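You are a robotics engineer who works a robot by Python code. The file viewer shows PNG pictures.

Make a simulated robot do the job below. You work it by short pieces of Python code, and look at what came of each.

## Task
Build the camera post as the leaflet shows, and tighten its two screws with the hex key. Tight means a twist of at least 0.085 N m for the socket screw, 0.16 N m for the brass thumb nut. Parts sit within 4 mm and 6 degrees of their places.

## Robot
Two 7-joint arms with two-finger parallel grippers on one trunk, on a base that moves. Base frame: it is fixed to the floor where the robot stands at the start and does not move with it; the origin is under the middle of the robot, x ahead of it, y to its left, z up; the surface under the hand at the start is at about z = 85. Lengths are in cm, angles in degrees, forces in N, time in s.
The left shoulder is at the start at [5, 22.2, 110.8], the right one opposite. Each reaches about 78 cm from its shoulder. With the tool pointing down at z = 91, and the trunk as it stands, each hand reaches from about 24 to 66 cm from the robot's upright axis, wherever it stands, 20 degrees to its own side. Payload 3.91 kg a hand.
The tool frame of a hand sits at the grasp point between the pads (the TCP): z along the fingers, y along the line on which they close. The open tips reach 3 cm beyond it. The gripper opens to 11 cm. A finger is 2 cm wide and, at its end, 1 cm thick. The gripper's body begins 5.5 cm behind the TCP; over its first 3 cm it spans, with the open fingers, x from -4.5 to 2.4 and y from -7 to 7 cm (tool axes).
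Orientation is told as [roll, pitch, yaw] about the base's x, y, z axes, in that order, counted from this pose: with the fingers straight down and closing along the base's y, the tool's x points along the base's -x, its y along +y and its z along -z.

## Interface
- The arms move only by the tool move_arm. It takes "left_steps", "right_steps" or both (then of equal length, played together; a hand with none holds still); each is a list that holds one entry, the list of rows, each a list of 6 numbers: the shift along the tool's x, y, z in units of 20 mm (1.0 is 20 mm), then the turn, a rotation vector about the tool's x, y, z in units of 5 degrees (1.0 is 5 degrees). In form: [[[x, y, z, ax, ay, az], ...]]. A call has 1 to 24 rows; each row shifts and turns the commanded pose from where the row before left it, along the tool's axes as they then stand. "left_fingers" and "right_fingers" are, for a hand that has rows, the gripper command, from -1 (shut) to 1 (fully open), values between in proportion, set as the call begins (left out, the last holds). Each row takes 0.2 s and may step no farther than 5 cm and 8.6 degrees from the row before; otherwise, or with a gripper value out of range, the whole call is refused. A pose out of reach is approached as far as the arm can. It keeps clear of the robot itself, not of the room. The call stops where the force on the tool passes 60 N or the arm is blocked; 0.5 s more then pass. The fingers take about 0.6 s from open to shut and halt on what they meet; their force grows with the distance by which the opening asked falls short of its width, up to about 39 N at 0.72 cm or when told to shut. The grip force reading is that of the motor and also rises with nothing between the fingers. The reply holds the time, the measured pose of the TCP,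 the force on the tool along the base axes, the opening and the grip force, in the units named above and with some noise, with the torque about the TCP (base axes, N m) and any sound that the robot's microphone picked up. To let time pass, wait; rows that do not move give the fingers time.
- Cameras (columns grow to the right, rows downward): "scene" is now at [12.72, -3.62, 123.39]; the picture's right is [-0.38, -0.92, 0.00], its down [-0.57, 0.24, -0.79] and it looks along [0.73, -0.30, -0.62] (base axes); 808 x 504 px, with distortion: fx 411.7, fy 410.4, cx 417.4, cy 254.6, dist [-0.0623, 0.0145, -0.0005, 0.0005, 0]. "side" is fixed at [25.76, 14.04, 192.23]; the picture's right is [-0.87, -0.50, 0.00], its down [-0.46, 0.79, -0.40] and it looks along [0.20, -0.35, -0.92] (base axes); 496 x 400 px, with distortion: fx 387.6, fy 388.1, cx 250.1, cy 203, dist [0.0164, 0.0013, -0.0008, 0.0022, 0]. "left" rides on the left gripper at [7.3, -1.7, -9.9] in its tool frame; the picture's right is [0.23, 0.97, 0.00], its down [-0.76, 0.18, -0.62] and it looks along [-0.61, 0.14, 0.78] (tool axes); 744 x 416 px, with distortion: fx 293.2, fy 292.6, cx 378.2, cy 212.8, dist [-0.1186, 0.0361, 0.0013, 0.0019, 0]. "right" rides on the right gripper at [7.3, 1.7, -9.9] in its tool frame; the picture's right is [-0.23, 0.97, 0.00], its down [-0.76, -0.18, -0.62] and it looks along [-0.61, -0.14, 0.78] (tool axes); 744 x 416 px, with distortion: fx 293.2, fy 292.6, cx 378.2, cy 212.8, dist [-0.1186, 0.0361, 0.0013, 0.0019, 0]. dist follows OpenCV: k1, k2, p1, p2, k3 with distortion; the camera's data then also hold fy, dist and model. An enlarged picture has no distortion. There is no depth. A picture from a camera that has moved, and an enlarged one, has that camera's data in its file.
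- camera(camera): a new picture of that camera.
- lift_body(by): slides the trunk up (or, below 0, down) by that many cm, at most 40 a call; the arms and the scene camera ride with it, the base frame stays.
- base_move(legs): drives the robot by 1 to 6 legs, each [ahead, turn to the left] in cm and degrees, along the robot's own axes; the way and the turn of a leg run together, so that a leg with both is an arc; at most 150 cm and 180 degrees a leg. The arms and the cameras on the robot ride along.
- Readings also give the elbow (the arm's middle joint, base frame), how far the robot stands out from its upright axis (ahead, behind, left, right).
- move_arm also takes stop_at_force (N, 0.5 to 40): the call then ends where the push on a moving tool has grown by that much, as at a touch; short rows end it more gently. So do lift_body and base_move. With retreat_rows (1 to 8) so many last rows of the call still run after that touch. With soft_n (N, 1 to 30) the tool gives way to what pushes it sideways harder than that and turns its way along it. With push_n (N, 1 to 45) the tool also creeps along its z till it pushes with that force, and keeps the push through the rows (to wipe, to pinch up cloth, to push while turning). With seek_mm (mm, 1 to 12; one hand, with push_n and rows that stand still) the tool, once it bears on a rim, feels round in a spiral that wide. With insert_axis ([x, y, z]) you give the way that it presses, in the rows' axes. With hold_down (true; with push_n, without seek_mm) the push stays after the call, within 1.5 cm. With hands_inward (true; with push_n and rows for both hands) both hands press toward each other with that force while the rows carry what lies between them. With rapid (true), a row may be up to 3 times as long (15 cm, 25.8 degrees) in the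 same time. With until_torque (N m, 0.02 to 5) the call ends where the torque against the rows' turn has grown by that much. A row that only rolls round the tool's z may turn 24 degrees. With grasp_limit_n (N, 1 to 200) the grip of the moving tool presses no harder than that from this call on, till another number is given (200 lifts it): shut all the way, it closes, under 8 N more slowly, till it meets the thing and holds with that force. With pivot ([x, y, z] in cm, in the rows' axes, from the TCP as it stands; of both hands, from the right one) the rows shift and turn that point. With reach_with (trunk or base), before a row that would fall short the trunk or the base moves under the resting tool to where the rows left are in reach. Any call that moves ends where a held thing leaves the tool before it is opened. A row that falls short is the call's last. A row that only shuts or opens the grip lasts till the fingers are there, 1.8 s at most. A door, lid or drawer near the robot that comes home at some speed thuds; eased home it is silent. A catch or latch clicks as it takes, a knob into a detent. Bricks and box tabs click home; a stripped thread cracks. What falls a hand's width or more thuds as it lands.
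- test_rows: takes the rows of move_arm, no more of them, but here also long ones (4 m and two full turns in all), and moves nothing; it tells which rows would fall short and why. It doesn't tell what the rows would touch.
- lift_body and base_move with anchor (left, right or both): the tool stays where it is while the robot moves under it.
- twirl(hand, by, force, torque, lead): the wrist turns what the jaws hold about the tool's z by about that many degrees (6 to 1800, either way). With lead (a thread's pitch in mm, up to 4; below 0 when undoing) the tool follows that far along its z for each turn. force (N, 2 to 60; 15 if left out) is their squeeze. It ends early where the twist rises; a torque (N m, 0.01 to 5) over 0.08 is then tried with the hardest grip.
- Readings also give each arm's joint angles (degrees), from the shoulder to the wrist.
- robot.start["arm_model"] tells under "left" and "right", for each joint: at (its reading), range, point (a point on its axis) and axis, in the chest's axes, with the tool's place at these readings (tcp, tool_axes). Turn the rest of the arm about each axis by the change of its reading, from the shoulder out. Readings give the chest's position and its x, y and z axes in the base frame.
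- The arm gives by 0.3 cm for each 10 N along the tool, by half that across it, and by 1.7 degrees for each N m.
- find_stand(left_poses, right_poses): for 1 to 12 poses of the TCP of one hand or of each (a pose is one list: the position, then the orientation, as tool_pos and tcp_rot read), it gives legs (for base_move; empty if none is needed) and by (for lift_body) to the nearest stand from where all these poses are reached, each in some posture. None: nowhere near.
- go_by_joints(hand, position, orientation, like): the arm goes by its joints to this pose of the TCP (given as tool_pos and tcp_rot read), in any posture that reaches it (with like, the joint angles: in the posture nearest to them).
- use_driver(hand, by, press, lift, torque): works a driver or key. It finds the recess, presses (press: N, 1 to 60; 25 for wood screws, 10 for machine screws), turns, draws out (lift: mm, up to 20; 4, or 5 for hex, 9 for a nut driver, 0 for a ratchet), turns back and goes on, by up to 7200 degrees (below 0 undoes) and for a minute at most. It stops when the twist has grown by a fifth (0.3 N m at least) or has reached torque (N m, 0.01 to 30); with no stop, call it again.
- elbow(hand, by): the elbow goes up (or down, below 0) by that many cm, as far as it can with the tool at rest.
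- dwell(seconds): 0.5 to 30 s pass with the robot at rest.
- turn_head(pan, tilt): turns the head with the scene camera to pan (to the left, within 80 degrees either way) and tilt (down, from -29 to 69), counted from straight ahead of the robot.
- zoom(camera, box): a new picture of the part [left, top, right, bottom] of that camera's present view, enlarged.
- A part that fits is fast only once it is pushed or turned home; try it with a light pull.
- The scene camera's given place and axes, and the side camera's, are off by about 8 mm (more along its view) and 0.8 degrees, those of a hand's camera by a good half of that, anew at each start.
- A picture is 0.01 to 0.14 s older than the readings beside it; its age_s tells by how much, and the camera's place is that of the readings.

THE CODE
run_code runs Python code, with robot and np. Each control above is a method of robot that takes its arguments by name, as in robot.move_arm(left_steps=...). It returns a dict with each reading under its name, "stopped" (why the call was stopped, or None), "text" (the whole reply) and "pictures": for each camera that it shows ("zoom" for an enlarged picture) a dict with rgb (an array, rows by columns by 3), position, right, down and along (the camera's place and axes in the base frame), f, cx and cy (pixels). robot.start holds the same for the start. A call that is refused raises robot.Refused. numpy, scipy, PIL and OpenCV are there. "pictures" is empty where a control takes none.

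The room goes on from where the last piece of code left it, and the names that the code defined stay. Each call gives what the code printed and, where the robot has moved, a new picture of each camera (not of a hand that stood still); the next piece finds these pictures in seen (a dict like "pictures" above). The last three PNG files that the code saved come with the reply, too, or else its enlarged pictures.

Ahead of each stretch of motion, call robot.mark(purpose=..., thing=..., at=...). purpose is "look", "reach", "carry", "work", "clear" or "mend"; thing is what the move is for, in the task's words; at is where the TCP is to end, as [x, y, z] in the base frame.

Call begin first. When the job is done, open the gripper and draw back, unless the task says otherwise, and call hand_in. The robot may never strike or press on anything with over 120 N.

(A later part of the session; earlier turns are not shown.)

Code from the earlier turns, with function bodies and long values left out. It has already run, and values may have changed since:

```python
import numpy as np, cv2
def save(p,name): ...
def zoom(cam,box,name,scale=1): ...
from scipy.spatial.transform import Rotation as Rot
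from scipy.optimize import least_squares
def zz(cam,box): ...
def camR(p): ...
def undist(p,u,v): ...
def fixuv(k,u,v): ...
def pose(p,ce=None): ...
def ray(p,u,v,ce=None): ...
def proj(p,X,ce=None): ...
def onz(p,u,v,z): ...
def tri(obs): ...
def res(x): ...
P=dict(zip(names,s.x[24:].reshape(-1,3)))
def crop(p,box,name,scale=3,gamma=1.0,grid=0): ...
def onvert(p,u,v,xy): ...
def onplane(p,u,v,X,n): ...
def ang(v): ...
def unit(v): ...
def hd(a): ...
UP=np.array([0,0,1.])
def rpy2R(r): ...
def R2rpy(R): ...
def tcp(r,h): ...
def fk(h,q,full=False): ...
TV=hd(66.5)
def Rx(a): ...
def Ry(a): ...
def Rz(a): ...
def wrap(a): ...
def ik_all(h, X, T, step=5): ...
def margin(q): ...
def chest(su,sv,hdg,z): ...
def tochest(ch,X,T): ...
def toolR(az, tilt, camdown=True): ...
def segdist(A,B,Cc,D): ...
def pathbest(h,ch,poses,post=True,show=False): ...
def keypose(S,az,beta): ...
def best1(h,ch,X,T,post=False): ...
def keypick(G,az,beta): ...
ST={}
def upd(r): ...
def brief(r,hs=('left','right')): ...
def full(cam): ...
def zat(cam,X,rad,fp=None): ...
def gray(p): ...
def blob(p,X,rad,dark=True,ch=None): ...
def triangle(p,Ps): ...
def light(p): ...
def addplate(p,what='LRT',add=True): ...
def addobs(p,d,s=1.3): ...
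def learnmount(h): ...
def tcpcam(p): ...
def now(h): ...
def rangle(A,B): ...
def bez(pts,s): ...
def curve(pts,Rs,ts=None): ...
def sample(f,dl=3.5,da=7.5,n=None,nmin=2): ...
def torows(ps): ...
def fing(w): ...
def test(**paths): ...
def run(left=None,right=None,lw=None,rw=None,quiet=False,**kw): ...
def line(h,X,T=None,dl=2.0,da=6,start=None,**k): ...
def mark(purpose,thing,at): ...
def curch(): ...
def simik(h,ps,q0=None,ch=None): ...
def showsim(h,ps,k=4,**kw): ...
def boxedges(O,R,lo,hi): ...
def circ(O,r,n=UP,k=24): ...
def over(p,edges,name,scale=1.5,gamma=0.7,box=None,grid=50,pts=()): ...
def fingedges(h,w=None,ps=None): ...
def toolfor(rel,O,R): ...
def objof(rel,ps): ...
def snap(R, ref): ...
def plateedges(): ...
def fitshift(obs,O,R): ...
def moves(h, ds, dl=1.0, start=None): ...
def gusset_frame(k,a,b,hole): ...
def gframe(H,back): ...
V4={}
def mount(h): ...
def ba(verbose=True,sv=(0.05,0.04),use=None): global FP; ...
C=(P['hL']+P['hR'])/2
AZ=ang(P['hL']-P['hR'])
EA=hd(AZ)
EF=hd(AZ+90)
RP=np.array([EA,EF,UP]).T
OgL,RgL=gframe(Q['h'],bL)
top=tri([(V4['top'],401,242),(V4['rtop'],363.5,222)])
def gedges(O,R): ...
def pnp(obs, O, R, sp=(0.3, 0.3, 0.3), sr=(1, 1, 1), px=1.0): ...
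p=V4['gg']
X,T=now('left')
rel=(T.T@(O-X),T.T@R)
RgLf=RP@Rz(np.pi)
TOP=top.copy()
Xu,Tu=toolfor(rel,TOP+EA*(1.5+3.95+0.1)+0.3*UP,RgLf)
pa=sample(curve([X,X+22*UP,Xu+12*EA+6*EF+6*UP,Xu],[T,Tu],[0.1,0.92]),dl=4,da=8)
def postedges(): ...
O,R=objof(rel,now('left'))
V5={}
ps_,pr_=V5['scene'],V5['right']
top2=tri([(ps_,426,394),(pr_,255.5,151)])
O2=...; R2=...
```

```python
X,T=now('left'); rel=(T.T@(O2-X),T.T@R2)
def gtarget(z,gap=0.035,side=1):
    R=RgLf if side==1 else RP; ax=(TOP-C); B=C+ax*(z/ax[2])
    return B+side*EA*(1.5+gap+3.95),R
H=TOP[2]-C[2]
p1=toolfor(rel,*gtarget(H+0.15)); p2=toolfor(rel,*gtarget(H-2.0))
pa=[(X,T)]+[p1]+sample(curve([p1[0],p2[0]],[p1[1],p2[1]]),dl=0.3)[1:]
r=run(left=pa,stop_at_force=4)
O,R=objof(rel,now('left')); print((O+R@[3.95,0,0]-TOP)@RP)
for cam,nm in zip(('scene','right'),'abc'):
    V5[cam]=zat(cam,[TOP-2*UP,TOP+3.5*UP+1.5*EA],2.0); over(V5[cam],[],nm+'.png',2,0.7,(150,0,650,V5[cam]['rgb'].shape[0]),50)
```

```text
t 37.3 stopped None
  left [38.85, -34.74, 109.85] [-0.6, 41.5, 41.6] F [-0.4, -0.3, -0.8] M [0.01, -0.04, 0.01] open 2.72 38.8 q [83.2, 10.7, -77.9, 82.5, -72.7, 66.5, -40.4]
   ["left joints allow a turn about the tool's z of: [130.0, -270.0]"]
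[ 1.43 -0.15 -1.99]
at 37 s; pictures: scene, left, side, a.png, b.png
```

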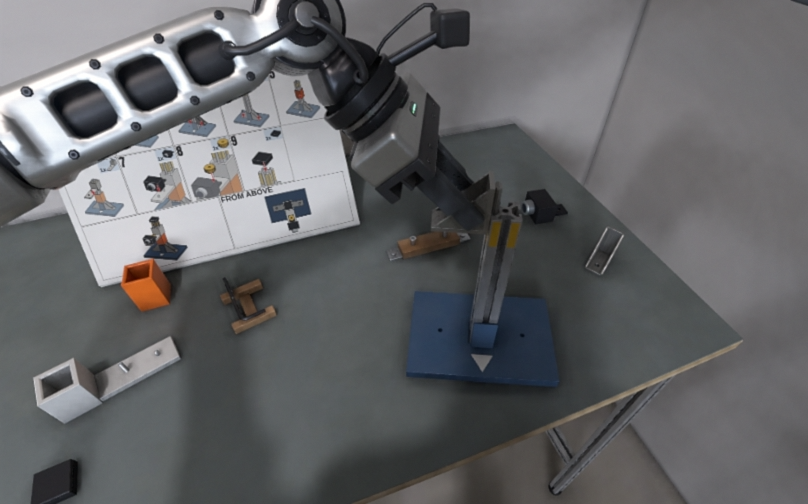

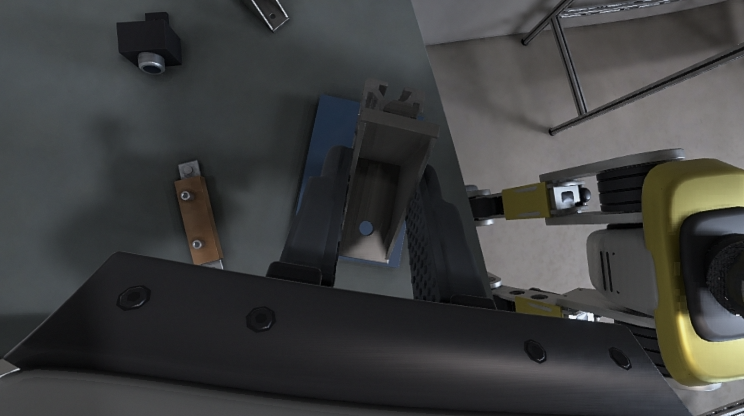

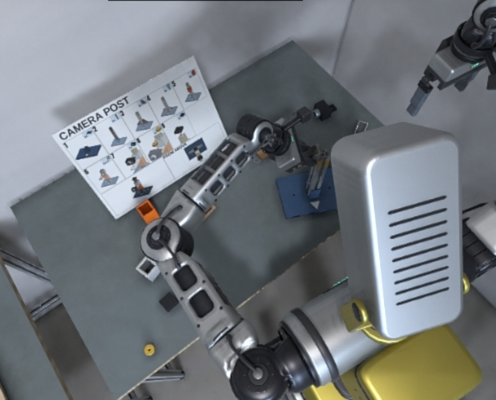

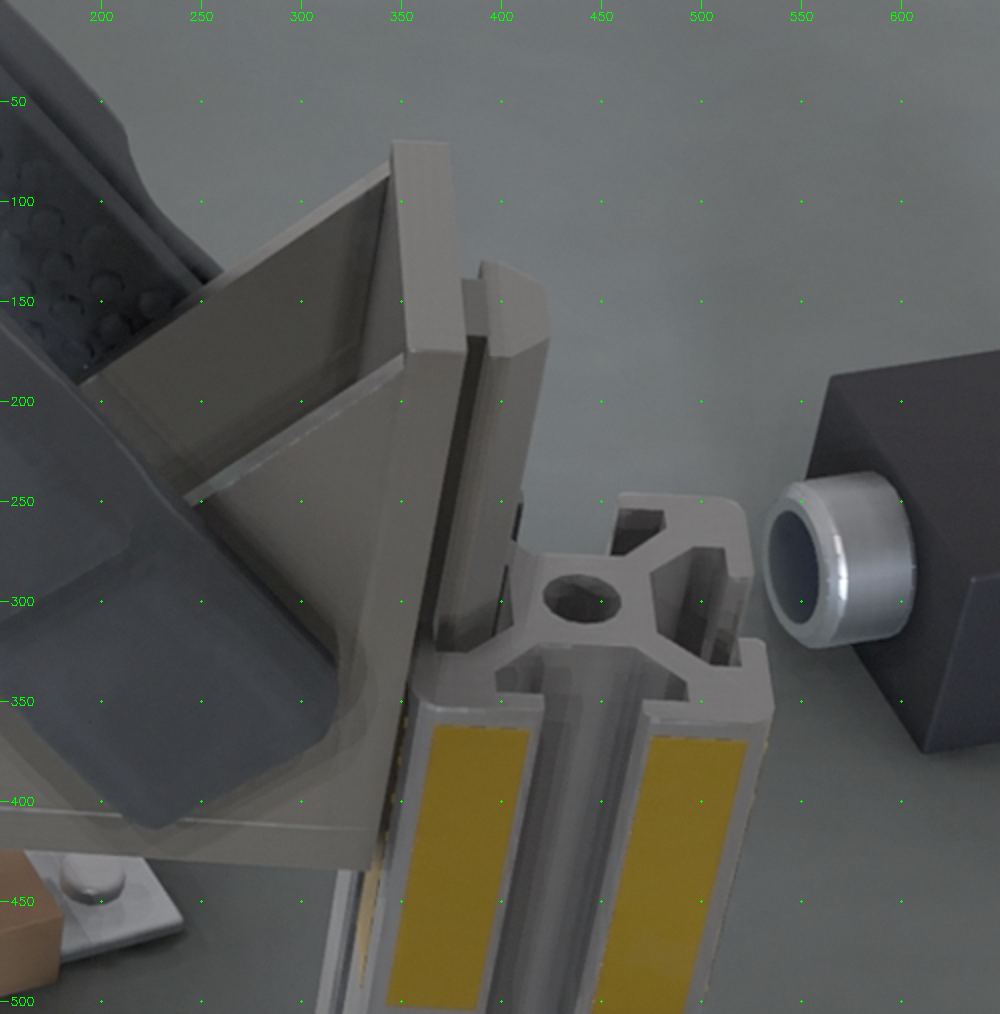

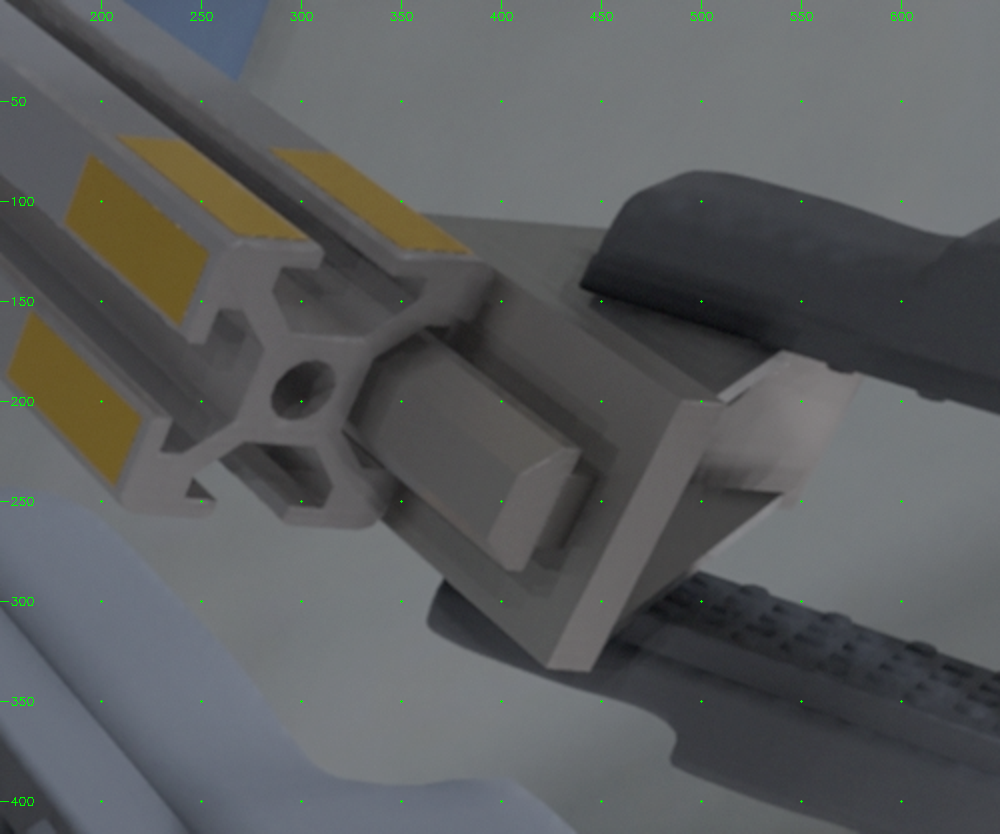

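```python
r=run(left=moves('left',[RP@[0.06,0.06,-1.0],RP@[0,-0.05,-17.2]],dl=1.0),stop_at_force=7)
O,R=objof(rel,now('left')); print((O-C)@RP)
for cam,nm in zip(('scene','left'),'abc'):
    V5[cam]=zat(cam,[P['hL']+2*EA,C+6*UP,C],1.5); over(V5[cam],gedges(O,R)+circ(P['hL'],.3),nm+'.png',2,0.7,(150,0,650,V5[cam]['rgb'].shape[0]),50)
```

```text
t 45.0 stopped None
  left [38.79, -34.7, 91.42] [-0.5, 41.5, 41.4] F [-1.1, 2.1, -0.9] M [0.02, 0.08, -0.13] open 2.72 39.1 q [65.0, 8.4, -85.9, 72.3, -80.4, 54.8, -55.8]
   ["left joints allow a turn about the tool's z of: [110.0, -280.0]"]
[5.35 0.12 1.05]
at 45 s; pictures: scene, left, side, a.png, b.png
```

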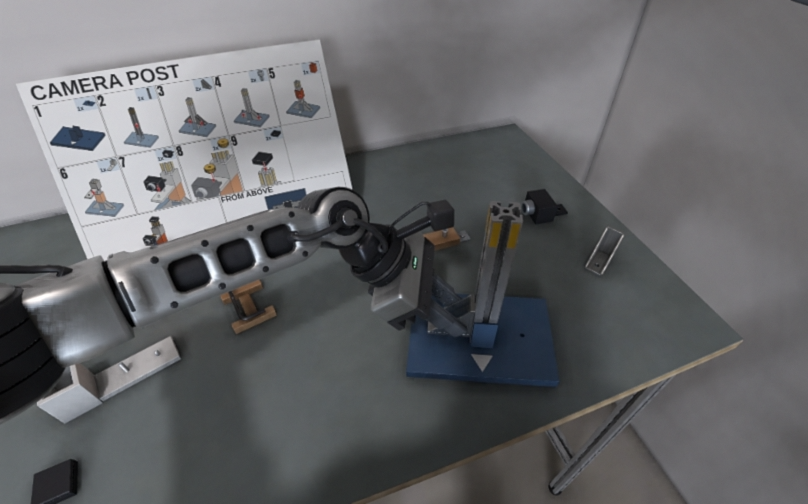

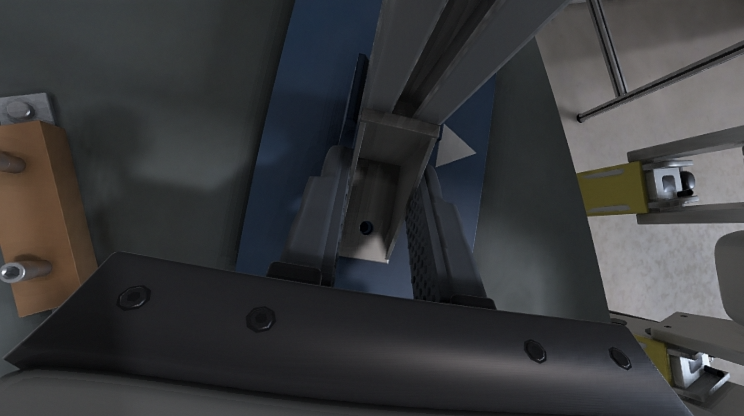

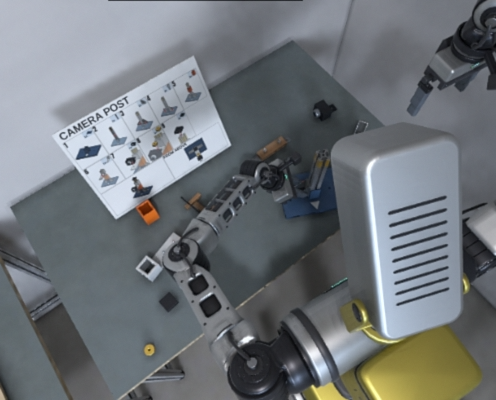

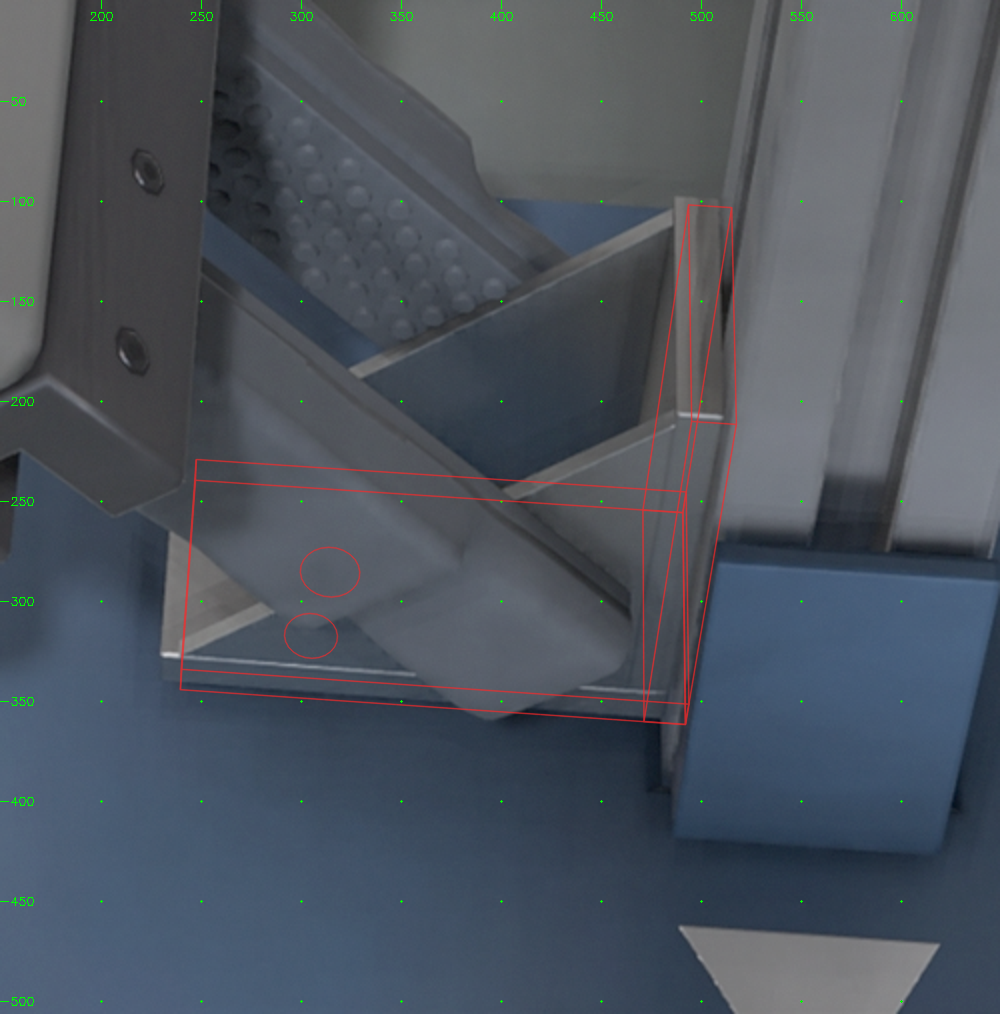

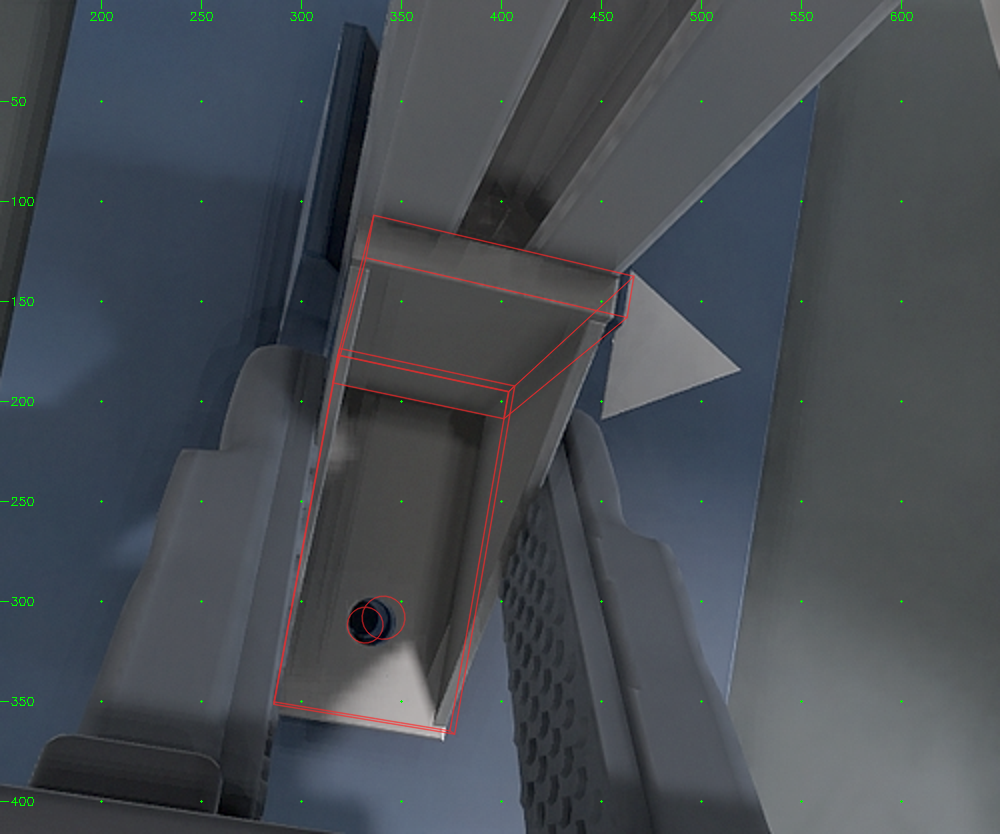

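```python
r=run(left=moves('left',[RP@[0.0,0.05,-0.3],[0,0,-1.2]],dl=0.2),stop_at_force=5)
O,R=objof(rel,now('left')); print((O-C)@RP)
V5['hole']=zat('left',[P['hL']+0.4*UP],1.0); over(V5['hole'],[],'a.png',3,0.5,(250,100,500,330),20)
print(proj(V5['hole'],P['hL']),proj(V5['hole'],P['hL']+0.4*UP),proj(V5['hole'],P['hL']+0.1*EA),proj(V5['hole'],P['hL']+0.1*EF))
V5['s']=zat('scene',[P['hL']+2*EA,C+6*UP,C],1.5); over(V5['s'],gedges(C+5.5*EA,RgLf),'b.png',2,0.7,(150,0,650,507),50)
```

```text
t 47.1 stopped stopped in row 8 (left hand): the force on the tool changed by as much as was asked; the commanded pose now lies on the row's line, as far along as the tool got
  left [38.86, -34.66, 90.65] [-0.1, 41.5, 41.6] F [-1.9, 1.3, 1.8] M [0.04, 0.09, -0.09] open 2.72 39.4 q [64.1, 7.9, -85.9, 70.9, -80.3, 54.7, -57.1]
   ["left joints allow a turn about the tool's z of: [110.0, -280.0]", "stopped in row 8 (left hand): the force on the tool changed by as much as was asked; the commanded pose now lies on the row's line, as far along as the tool got"]
[5.4  0.04 0.07]
[365.61 205.36] [370.76 205.9 ] [363.64 216.61] [376.76 207.3 ]
at 47 s; pictures: scene, left, side, a.png, b.png
```

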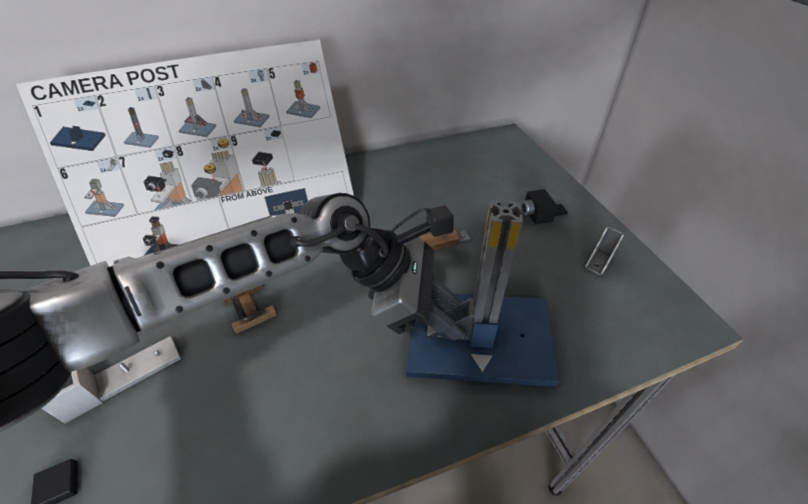

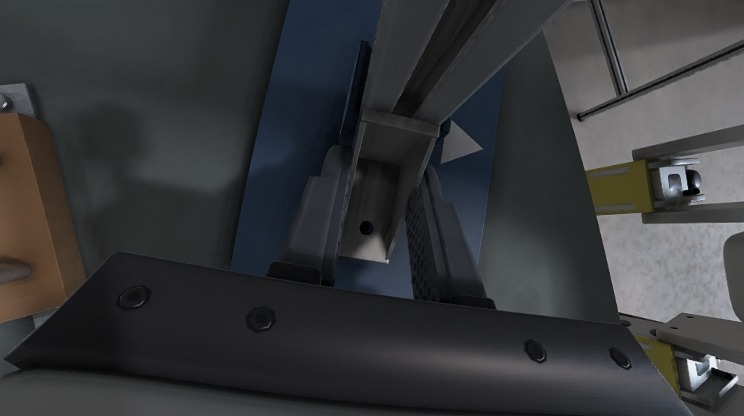

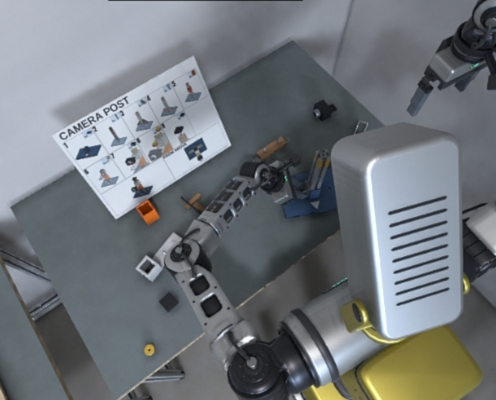

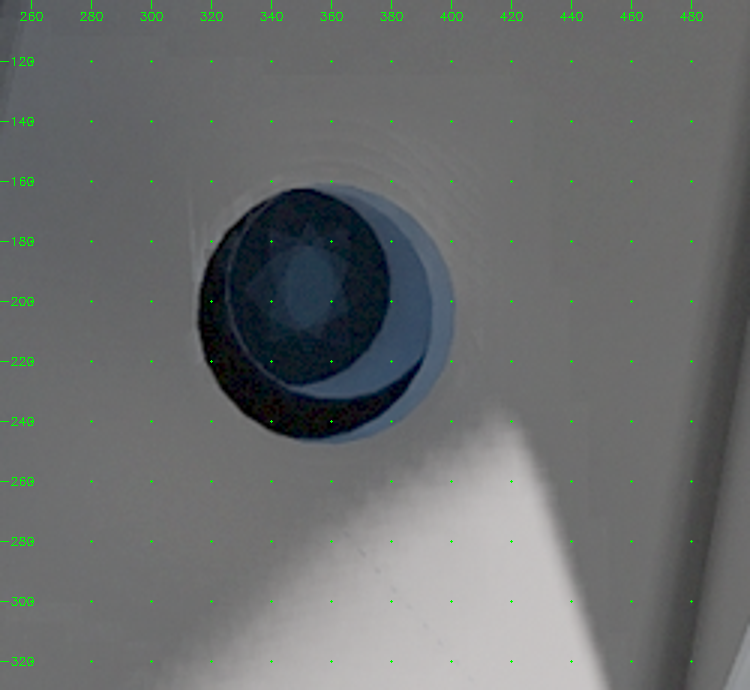

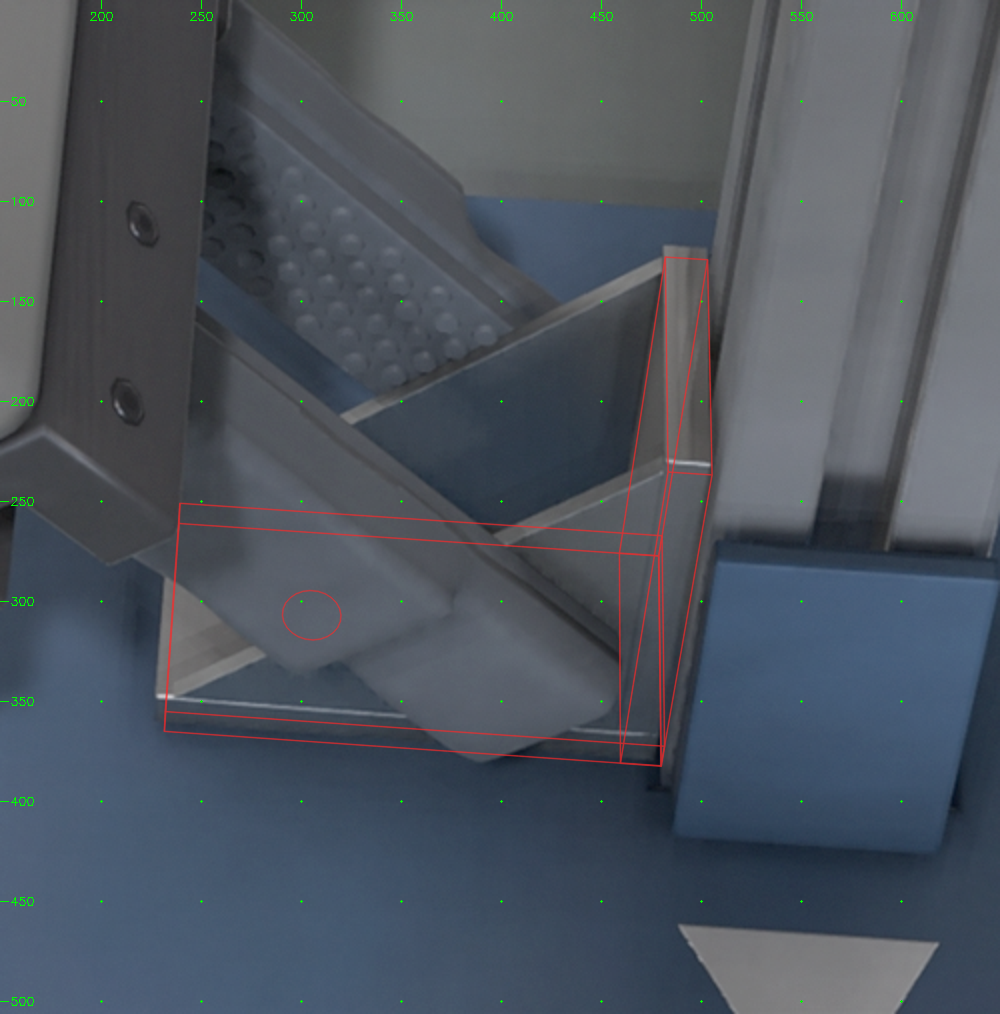

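```python
r=run(left=moves('left',[RP@[-0.05,0.07,0.0]],dl=0.05))
V5['hole']=zat('left',[P['hL']+0.4*UP],1.0); over(V5['hole'],[],'a.png',3,0.5,(250,100,500,330),20)
V5['s']=zat('scene',[P['hL']+2*EA,C+6*UP,C],1.5); over(V5['s'],gedges(C+5.5*EA,RgLf),'b.png',2,0.7,(150,0,650,507),50,pts=[P['tL'],P['tR']])
```

```text
t 47.5 stopped None
  left [38.85, -34.66, 90.65] [-0.2, 41.5, 41.5] F [-2.0, 1.0, 2.3] M [0.03, 0.09, -0.09] open 2.72 39.5 q [64.1, 7.9, -86.0, 71.0, -80.4, 54.6, -57.0]
   ["left joints allow a turn about the tool's z of: [110.0, -280.0]"]
at 48 s; pictures: scene, side, a.png, b.png
```

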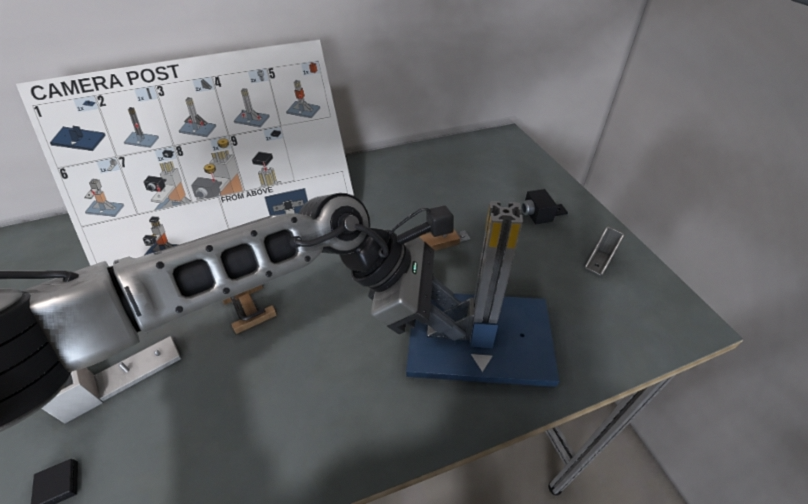

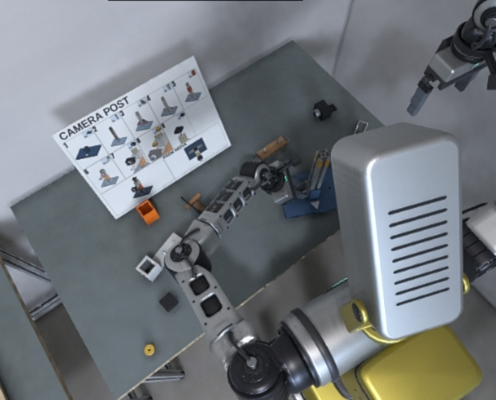

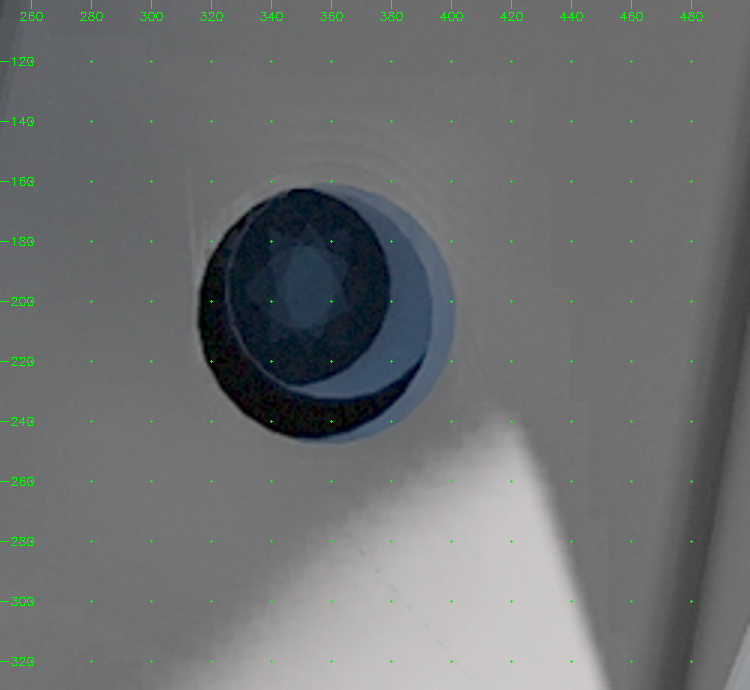

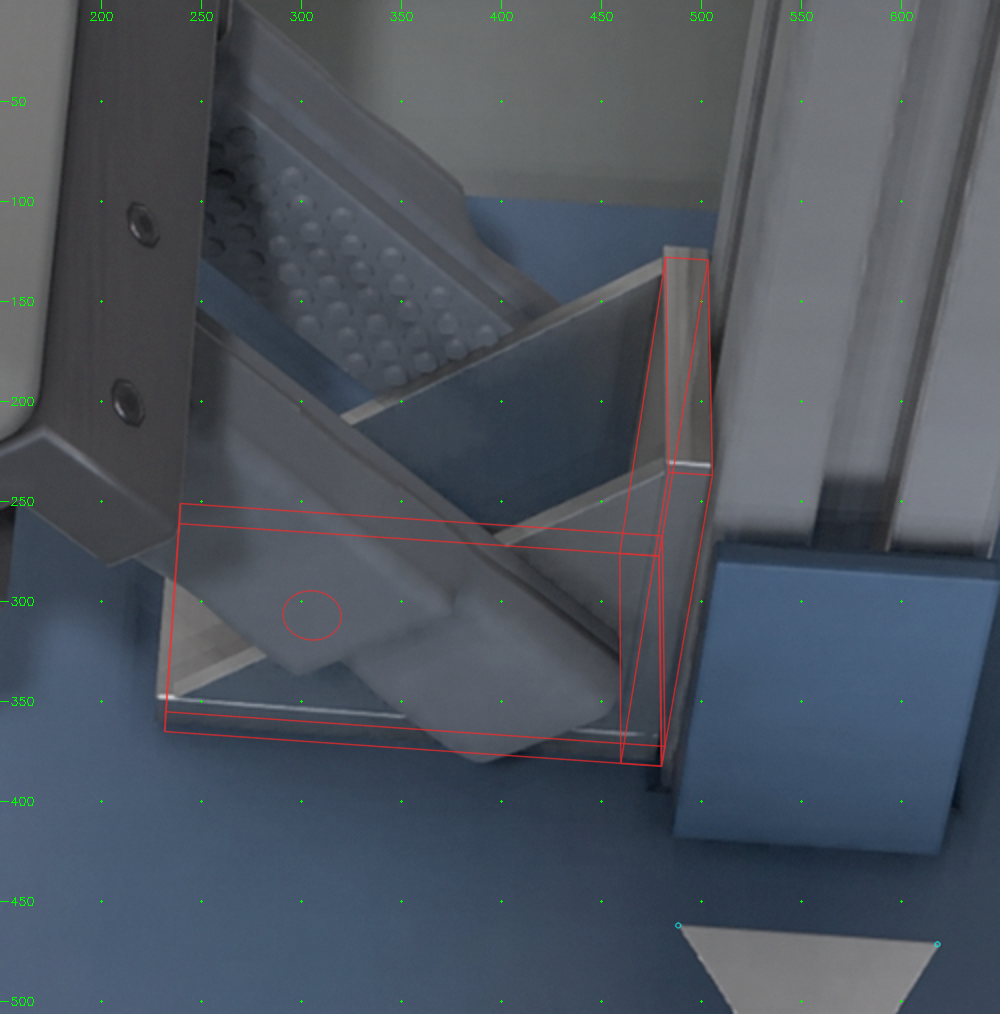

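```python
mark('clear','gusset',now('left')[0])
r=run(left=[[0]*6]*3,lw=5.0)
V5['hole']=zat('left',[P['hL']+0.4*UP],1.0); over(V5['hole'],[],'a.png',3,0.5,(250,100,500,330),20)
V5['s']=zat('scene',[P['hL']+2*EA,C+6*UP,C],1.5); over(V5['s'],gedges(C+5.5*EA,RgLf),'b.png',2,0.7,(150,0,650,507),50,pts=[P['tL'],P['tR']])
```

```text
t 48.5 stopped None
  left [38.89, -34.68, 90.46] [-0.6, 41.3, 41.3] F [0.0, -0.3, 0.3] M [0.01, -0.03, 0.02] open 5.0 0.0 q [64.2, 7.9, -86.2, 71.2, -80.9, 54.3, -56.7]
   ["left joints allow a turn about the tool's z of: [110.0, -280.0]"]
at 49 s; pictures: scene, left, side, a.png, b.png
```

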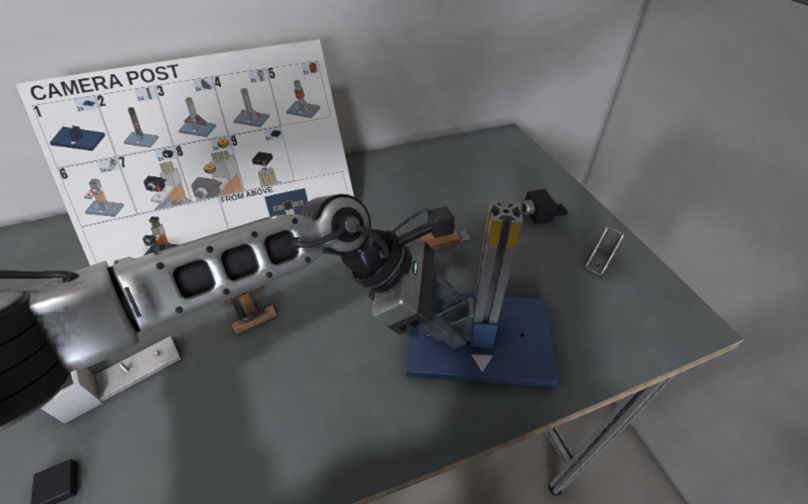

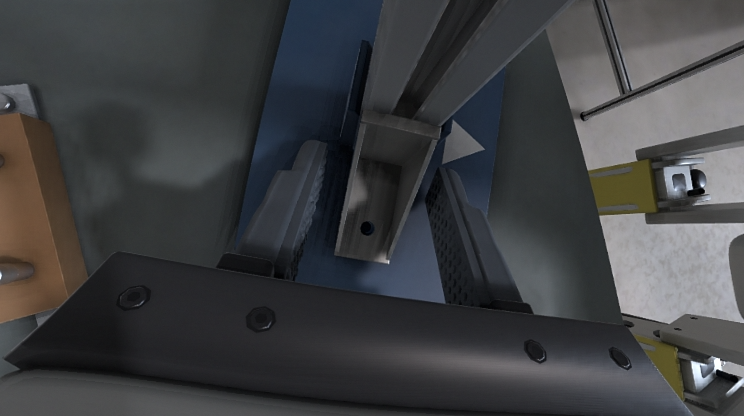

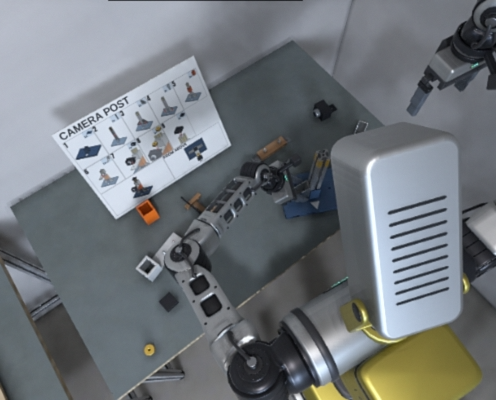

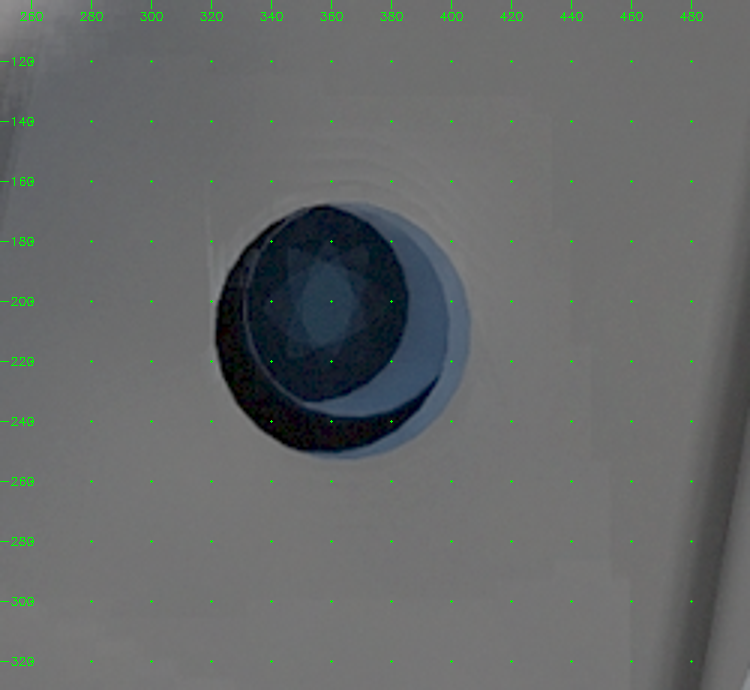

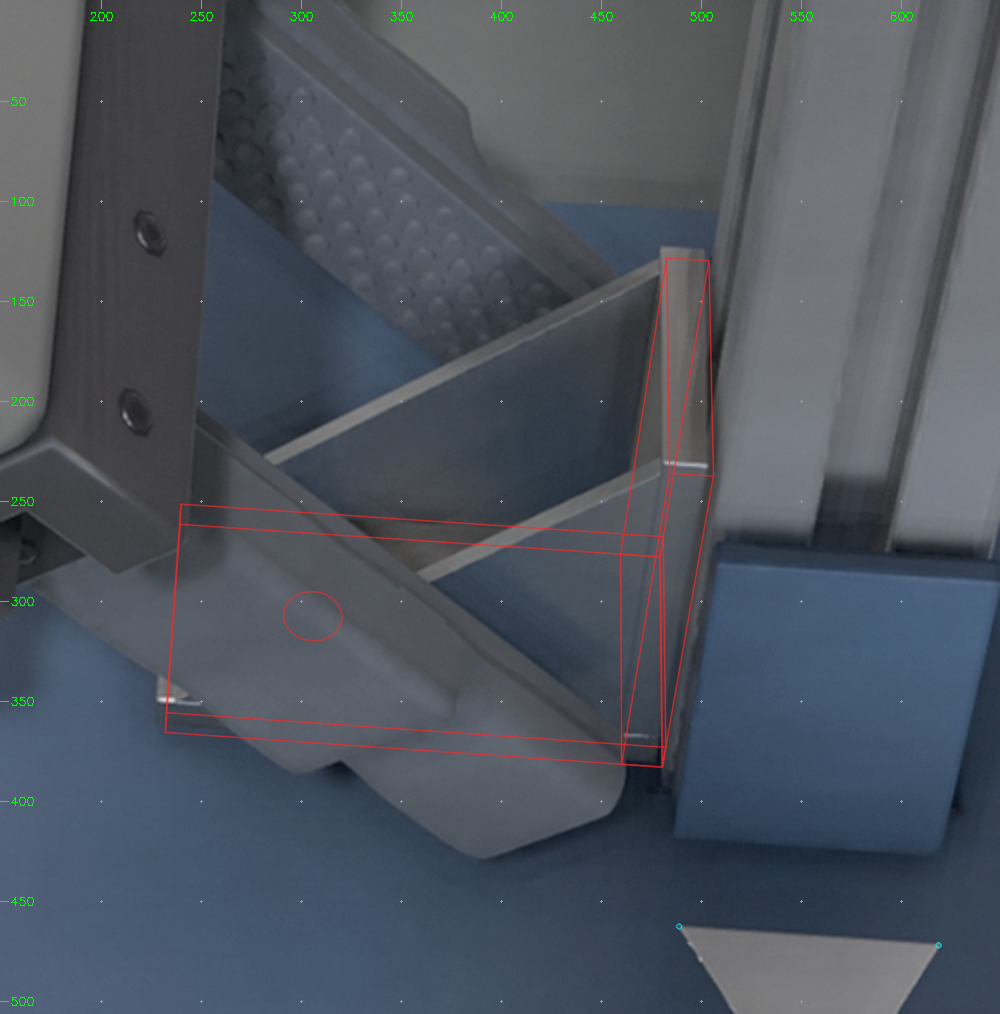

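```python
bR=gusset_frame('sgR',(204,375),(359,464),'gRh')
OgR,RgR=gframe(P['gRh'],bR)
TgR=toolR(ang(bR)+180,42,False); GgR=OgR+RgR@[2.55,0,1.6]-3*TgR[:,2]; preR=GgR-7*TgR[:,2]
X,T=now('left'); park=np.array([52,1,115.]); Tpark=toolR(65,65,False)
fl=curve([X,X-14*T[:,2],park-[3,6,3],park],[T,Tpark],[0.25,1])
Xr,Tr=now('right'); fr=curve([Xr,Xr+[4,-4,-8],preR-9*TgR[:,2]+4*UP,preR],[Tr,toolR(-120,0)@np.eye(3) if False else toolR(40,8,True),TgR],[0,0.5,0.97])
for nm,f in (('direct',curve([Xr,Xr+[4,-4,-8],preR-9*TgR[:,2]+4*UP,preR],[Tr,TgR],[0,0.97])),('via',fr)):
    pr=sample(f,dl=4,da=8.2); print(nm,len(pr),test(right=pr+[(GgR,TgR)])); showsim('right',pr+[(GgR,TgR)])
pl=sample(fl,n=20); print(test(left=pl))
```

```text
-82.33542278818696 [ 30.77 -61.61  84.93] [ 30.8  -61.75  85.33]
direct 19 right hand would fall short: row 6, 7, 8, 9, 10, 11, 12, 13, 14, 15, 16, 17, 18, 19 (row 6: joint 6, 7 at its end (1 is at the shoulder); short by 1.9 cm and 7.0 degrees; another posture of the arm reaches the last pose; with reach_with the robot looks for a place from which the rows are in reach)
   0 [  -2  125   33  102  -47  107 -150] err 0.0 elbow [ -8. -46. 140.]
   4 [ -15  125   37  106  -59  103 -172] err 0.0 elbow [ -5. -48. 140.]
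   8 [ -50  120   64  113  -85  108 -172] err 5.9 elbow [  0. -52. 132.]
   12 [ -40  143   24  117  -92   71 -172] err 11.6 elbow [  7. -48. 140.]
   16 [ -54  147    9  114 -112   51 -172] err 17.2 elbow [ 12. -49. 136.]
   19 [ -66  147   -2   99 -130   37 -172] err 17.8 elbow [ 14. -50. 131.]
via 32 right hand would fall short: row 24 (row 24: joint 1, 2 at its end (1 is at the shoulder); short by 3.9 cm and 0.0 degrees; another posture of the arm reaches the last pose; with reach_with the robot looks for a place from which the rows are in reach)
   0 [  -2  125   33  102  -47  107 -150] err 0.0 elbow [ -8. -46. 140.]
   4 [  -1  130   23  105  -48   96 -127] err 0.0 elbow [ -8. -45. 142.]
   8 [ -9 129  24 108 -55  90 -92] err 0.0 elbow [ -6. -46. 141.]
   12 [-21 128  27 108 -61  85 -56] err 0.0 elbow [ -2. -48. 140.]
   16 [-30 125  28 110 -70  76 -22] err 0.0 elbow [ -1. -50. 137.]
   20 [-33 123  24 117 -87  61  19] err 0.0 elbow [ -1. -51. 136.]
   24 [ -45  124   25  120 -112   58   68] err 0.0 elbow [  1. -52. 134.]
   28 [ -59  132   28  117 -129   63  115] err 0.0 elbow [  7. -52. 131.]
   32 [ -66  147   16   97 -131   49  144] err 5.8 elbow [ 14. -50. 131.]
every row is in reach
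at 49 s; pictures: scene, side
```

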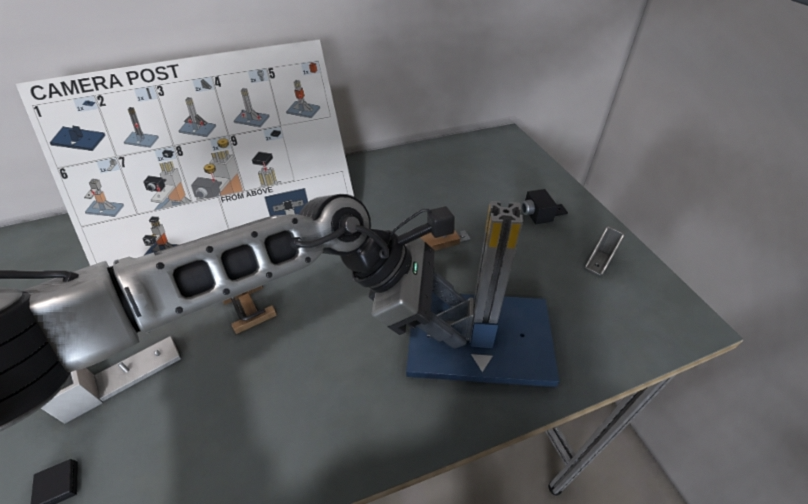

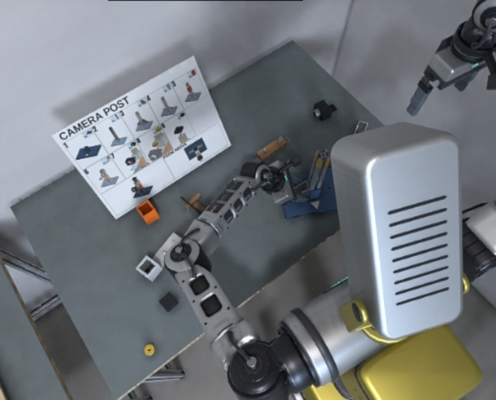

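```python
def pathdp(h,ch,poses,filt=None,post=True,stepmax=28):
    prev=None
    for X,T in poses:
        cur=[]
        for q,E,W in ik_all(h,*tochest(ch,X,T),step=6):
            if filt and not filt(q): continue
            Eb=ch[0]+ch[1]@E;Wb=ch[0]+ch[1]@W; m=margin(q)
            if post: m=min(m,(segdist(Eb,Wb,C,C+21*UP)-7)*5)
            m=min(m,(Eb[2]-93)*3,(np.hypot(max(E[0]-8,0),max(abs(E[1])-12,0))-8)*3)
            if prev is None: cur.append((m,0,q,[q]))
            else:
                c=[(min(m,pm),pc+np.sum((pq-q)**2),pl) for pm,pc,pq,pl in prev if np.max(np.abs(pq-q))<stepmax]
                if c: b=max(c,key=lambda t:(min(t[0],20)//3,-t[1])); cur.append((b[0],b[1],q,b[2]+[q]))
        if not cur: return None
        prev=cur
    b=max(prev,key=lambda t:(min(t[0],20)//3,-t[1])); return round(b[0]),np.round(b[3][0]).astype(int).tolist(),np.round(b[3][-1]).astype(int).tolist()
ch=curch()
Tg2=toolR(AZ+180,42,False); Xg2=C-5.5*EA+RP@[2.55,0,1.6]-3*Tg2[:,2]
gp=[(preR,TgR)]+sample(curve([GgR,GgR+22*UP,Xg2+26*UP-10*EA,Xg2+22*UP],[TgR,Tg2],[0.1,0.92]),dl=5,da=10)+[(Xg2+z*UP,Tg2) for z in(16,11,5,0)]
for nm,fl_ in(('J6>0',lambda q:q[5]>0 and q[1]<90),('J6<0',lambda q:q[5]<0 and q[1]<90)):
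    print(nm,'gusset',pathdp('right',ch,gp,fl_))
    for n,S,az0,rr in (('L',P['hL'],AZ,((90,-90),(60,-60))),('R',P['hR'],AZ+180,((95,-27),(85,-37),(70,-52)))):
        for a,b in rr: print('  key',n,a,b,pathdp('right',ch,[keypose(S,az0+f,30) for f in np.linspace(a,b,int((a-b)/14)+1)],fl_))
    print('  keypick',pathdp('right',ch,[keypick(np.array([62,-15.8,86.5]),-10.5,30)],fl_,post=True))
    for cd in(90,-90):
        T_=toolR(AZ+cd,0); print('  screw cam',cd,pathdp('right',ch,[(P['sL']+2.5*UP,T_)],fl_),
          [pathdp('right',ch,[(S+4*UP,Rot.from_rotvec(np.radians(13)*sg*EF).as_matrix()@T_)],fl_) for S,sg in((P['hL'],1),(P['hR'],-1))])
```

```text
J6>0 gusset (13, [68, 61, -92, 110, -148, 88, 110], [2, 40, -7, 109, -105, 78, -55])
  key L 90 -90 (16, [105, 22, -129, 121, -125, 70, -53], [100, 20, -131, 74, -40, 75, 50])
  key L 60 -60 (16, [105, 12, -128, 110, -106, 77, -32], [99, 11, -131, 69, -47, 84, 29])
  key R 95 -27 (10, [77, 45, -91, 85, -74, 97, 53], [2, 29, 2, 127, -131, 97, 158])
  key R 85 -37 (5, [66, 47, -75, 87, -80, 101, 62], [0, 22, 4, 130, -141, 100, 163])
  key R 70 -52 (0, [53, 48, -57, 90, -85, 102, 75], [0, 9, 5, 134, -159, 105, 167])
  keypick (11, [28, -11, -58, 70, 153, 50, 54], [28, -11, -58, 70, 153, 50, 54])
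  screw cam 90 (10, [89, 1, -137, 35, -49, 64, -138], [89, 1, -137, 35, -49, 64, -138]) [(5, [107, 8, -142, 93, -69, 56, -95], [107, 8, -142, 93, -69, 56, -95]), (12, [103, 54, -135, 113, -92, 43, -107], [103, 54, -135, 113, -92, 43, -107])]
  screw cam -90 (10, [89, 1, -137, 35, -49, 64, 42], [89, 1, -137, 35, -49, 64, 42]) [(5, [107, 8, -142, 93, -69, 56, 85], [107, 8, -142, 93, -69, 56, 85]), (12, [103, 54, -135, 113, -92, 43, 73], [103, 54, -135, 113, -92, 43, 73])]
J6<0 gusset None
  key L 90 -90 None
  key L 60 -60 None
  key R 95 -27 (17, [83, 44, -100, 85, 110, -93, -128], [48, 76, -68, 127, 67, -51, 7])
  key R 85 -37 (14, [72, 47, -83, 87, 104, -97, -119], [19, 68, -36, 130, 56, -63, 17])
  key R 70 -52 (10, [65, 52, -75, 90, 103, -94, -106], [0, 31, -5, 134, 33, -94, 8])
  keypick (18, [54, -5, -95, 70, -7, -58, -93], [54, -5, -95, 70, -7, -58, -93])
  screw cam 90 (10, [89, 1, -137, 35, 131, -64, 42], [89, 1, -137, 35, 131, -64, 42]) [(5, [107, 8, -142, 93, 111, -56, 85], [107, 8, -142, 93, 111, -56, 85]), (12, [103, 54, -135, 113, 88, -43, 73], [103, 54, -135, 113, 88, -43, 73])]
  screw cam -90 (10, [89, 1, -137, 35, 131, -64, -138], [89, 1, -137, 35, 131, -64, -138]) [(5, [107, 8, -142, 93, 111, -56, -95], [107, 8, -142, 93, 111, -56, -95]), (12, [103, 54, -135, 113, 88, -43, -107], [103, 54, -135, 113, 88, -43, -107])]
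at 49 s; pictures: none, as the robot has not moved
```

```python
def nearest(h,X,T,like):
    sol=ik_all(h,*tochest(curch(),X,T),step=3); return min((s[0] for s in sol),key=lambda q:np.sum((q-like)**2))
def bodypts(h,q,ch=None):
    ch=ch or curch(); x,t,pts,axs=fk(h,q,True); W=lambda v:ch[0]+ch[1]@v; sg=-1 if h=='left' else 1
    o=[(W(pts[3]+s*(pts[5]-pts[3])),5.5) for s in np.linspace(0,1,8)]+[(W(x-s*t[:,2]),r) for s,r in((-2,3),(2,3.5),(8,6.5),(14,5))]+[(W(x+t@[8,1.7*sg,-11]),3)]
    return o
def clear_post(o): return min(segdist(p,p,C,TOP)-r-2.1 for p,r in o)
def jointcheck(h,q1):
    q0=np.array(ST[h+'_joint angles']); ch=curch()
    for s in np.linspace(0,1,9):
        q=q0+s*(q1-q0); o=bodypts(h,q); print('  ',np.round(ch[0]+ch[1]@fk(h,q)[0]),'post %.1f'%clear_post(o),'low %.1f'%min(p[2]-r for p,r in o),'v %.0f'%min(p@TV-r for p,r in o))
preR=GgR+8*UP-1.5*TgR[:,2]
q1=nearest('right',preR,TgR,np.array([55,70,-80,115,-145,85,105])); print(q1); jointcheck('right',q1)
o=simik('right',[(preR,TgR)]+gp[1:],q0=q1)
for (q,e,E) in o[::2]: print(np.round(q).astype(int),round(e,1),'post %.1f'%clear_post(bodypts('right',q)))
```

```text
[  62.     62.45  -75.17  106.96 -146.9    88.96   97.9 ]
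   [ 19. -48. 131.] post 23.4 low 125.8 v -51
   [ 16. -55. 127.] post 25.6 low 121.9 v -53
   [ 14. -60. 122.] post 27.6 low 116.7 v -55
   [ 12. -63. 116.] post 25.8 low 110.8 v -58
   [ 13. -65. 110.] post 26.1 low 104.9 v -59
   [ 15. -65. 105.] post 23.3 low 99.8 v -58
   [ 19. -65. 101.] post 18.6 low 95.9 v -56
   [ 25. -64.  98.] post 12.1 low 93.8 v -55
   [ 31. -61.  98.] post 5.6 low 93.4 v -54
[  63   63  -77  107 -147   89   98] 0.0 post 5.6
[  61   59  -85   99 -151   79  104] 0.0 post 5.7
[  69   69  -84  112 -145   79   92] 0.0 post 7.6
[  75   79  -82  122 -136   69   73] 0.0 post 10.7
[  79   88  -79  127 -121   60   50] 0.0 post 11.4
[  82   93  -76  128 -101   55   23] 0.0 post 11.5
[ 84  94 -74 127 -82  56  -2] 0.0 post 8.3
[ 85  90 -74 124 -68  60 -23] 0.0 post 5.2
[ 84  82 -74 119 -61  65 -39] 0.0 post 1.7
[ 77  80 -80 121 -68  54 -40] 0.0 post -1.4
[ 65  75 -88 115 -73  40 -50] 0.0 post -1.5
at 49 s; pictures: none, as the robot has not moved
```

```python
mark('clear','gusset',park)
r=run(left=sample(fl,dl=4))
mark('reach','gusset',GgR)
def gbj(h,X,T,like):
    r=upd(robot.go_by_joints(hand=h,position=[float(x) for x in X],orientation=[float(x) for x in R2rpy(T)],like=[float(x) for x in like])); brief(r,[h]); return r
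r=gbj('right',preR,TgR,q1)
V6={}
V6['g']=zat('right',[OgR,OgR+RgR@[4,0,5.5]],2.0); over(V6['g'],gedges(OgR,RgR),'a.png',2.4,0.7,(180,0,580,417),20)
```

```text
t 51.7 stopped None
  left [51.94, 1.09, 115.11] [-0.1, 65.0, 65.2] F [-0.4, -0.1, 0.1] M [-0.01, 0.01, 0.02] open 5.0 0.0 q [58.6, 91.9, -56.8, 115.5, -27.1, 63.5, -75.1]
   ["left joints allow a turn about the tool's z of: [90.0, -240.0]"]
t 57.0 stopped None
  right [30.84, -61.31, 97.88] [-0.1, 42.1, 97.5] F [-0.5, -0.4, -0.1] M [0.02, 0.04, 0.0] open 11.01 0.1 q [59.7, 62.0, -71.7, 106.9, -147.8, 90.0, 96.6]
at 57 s; pictures: scene, right, left, side, a.png
```

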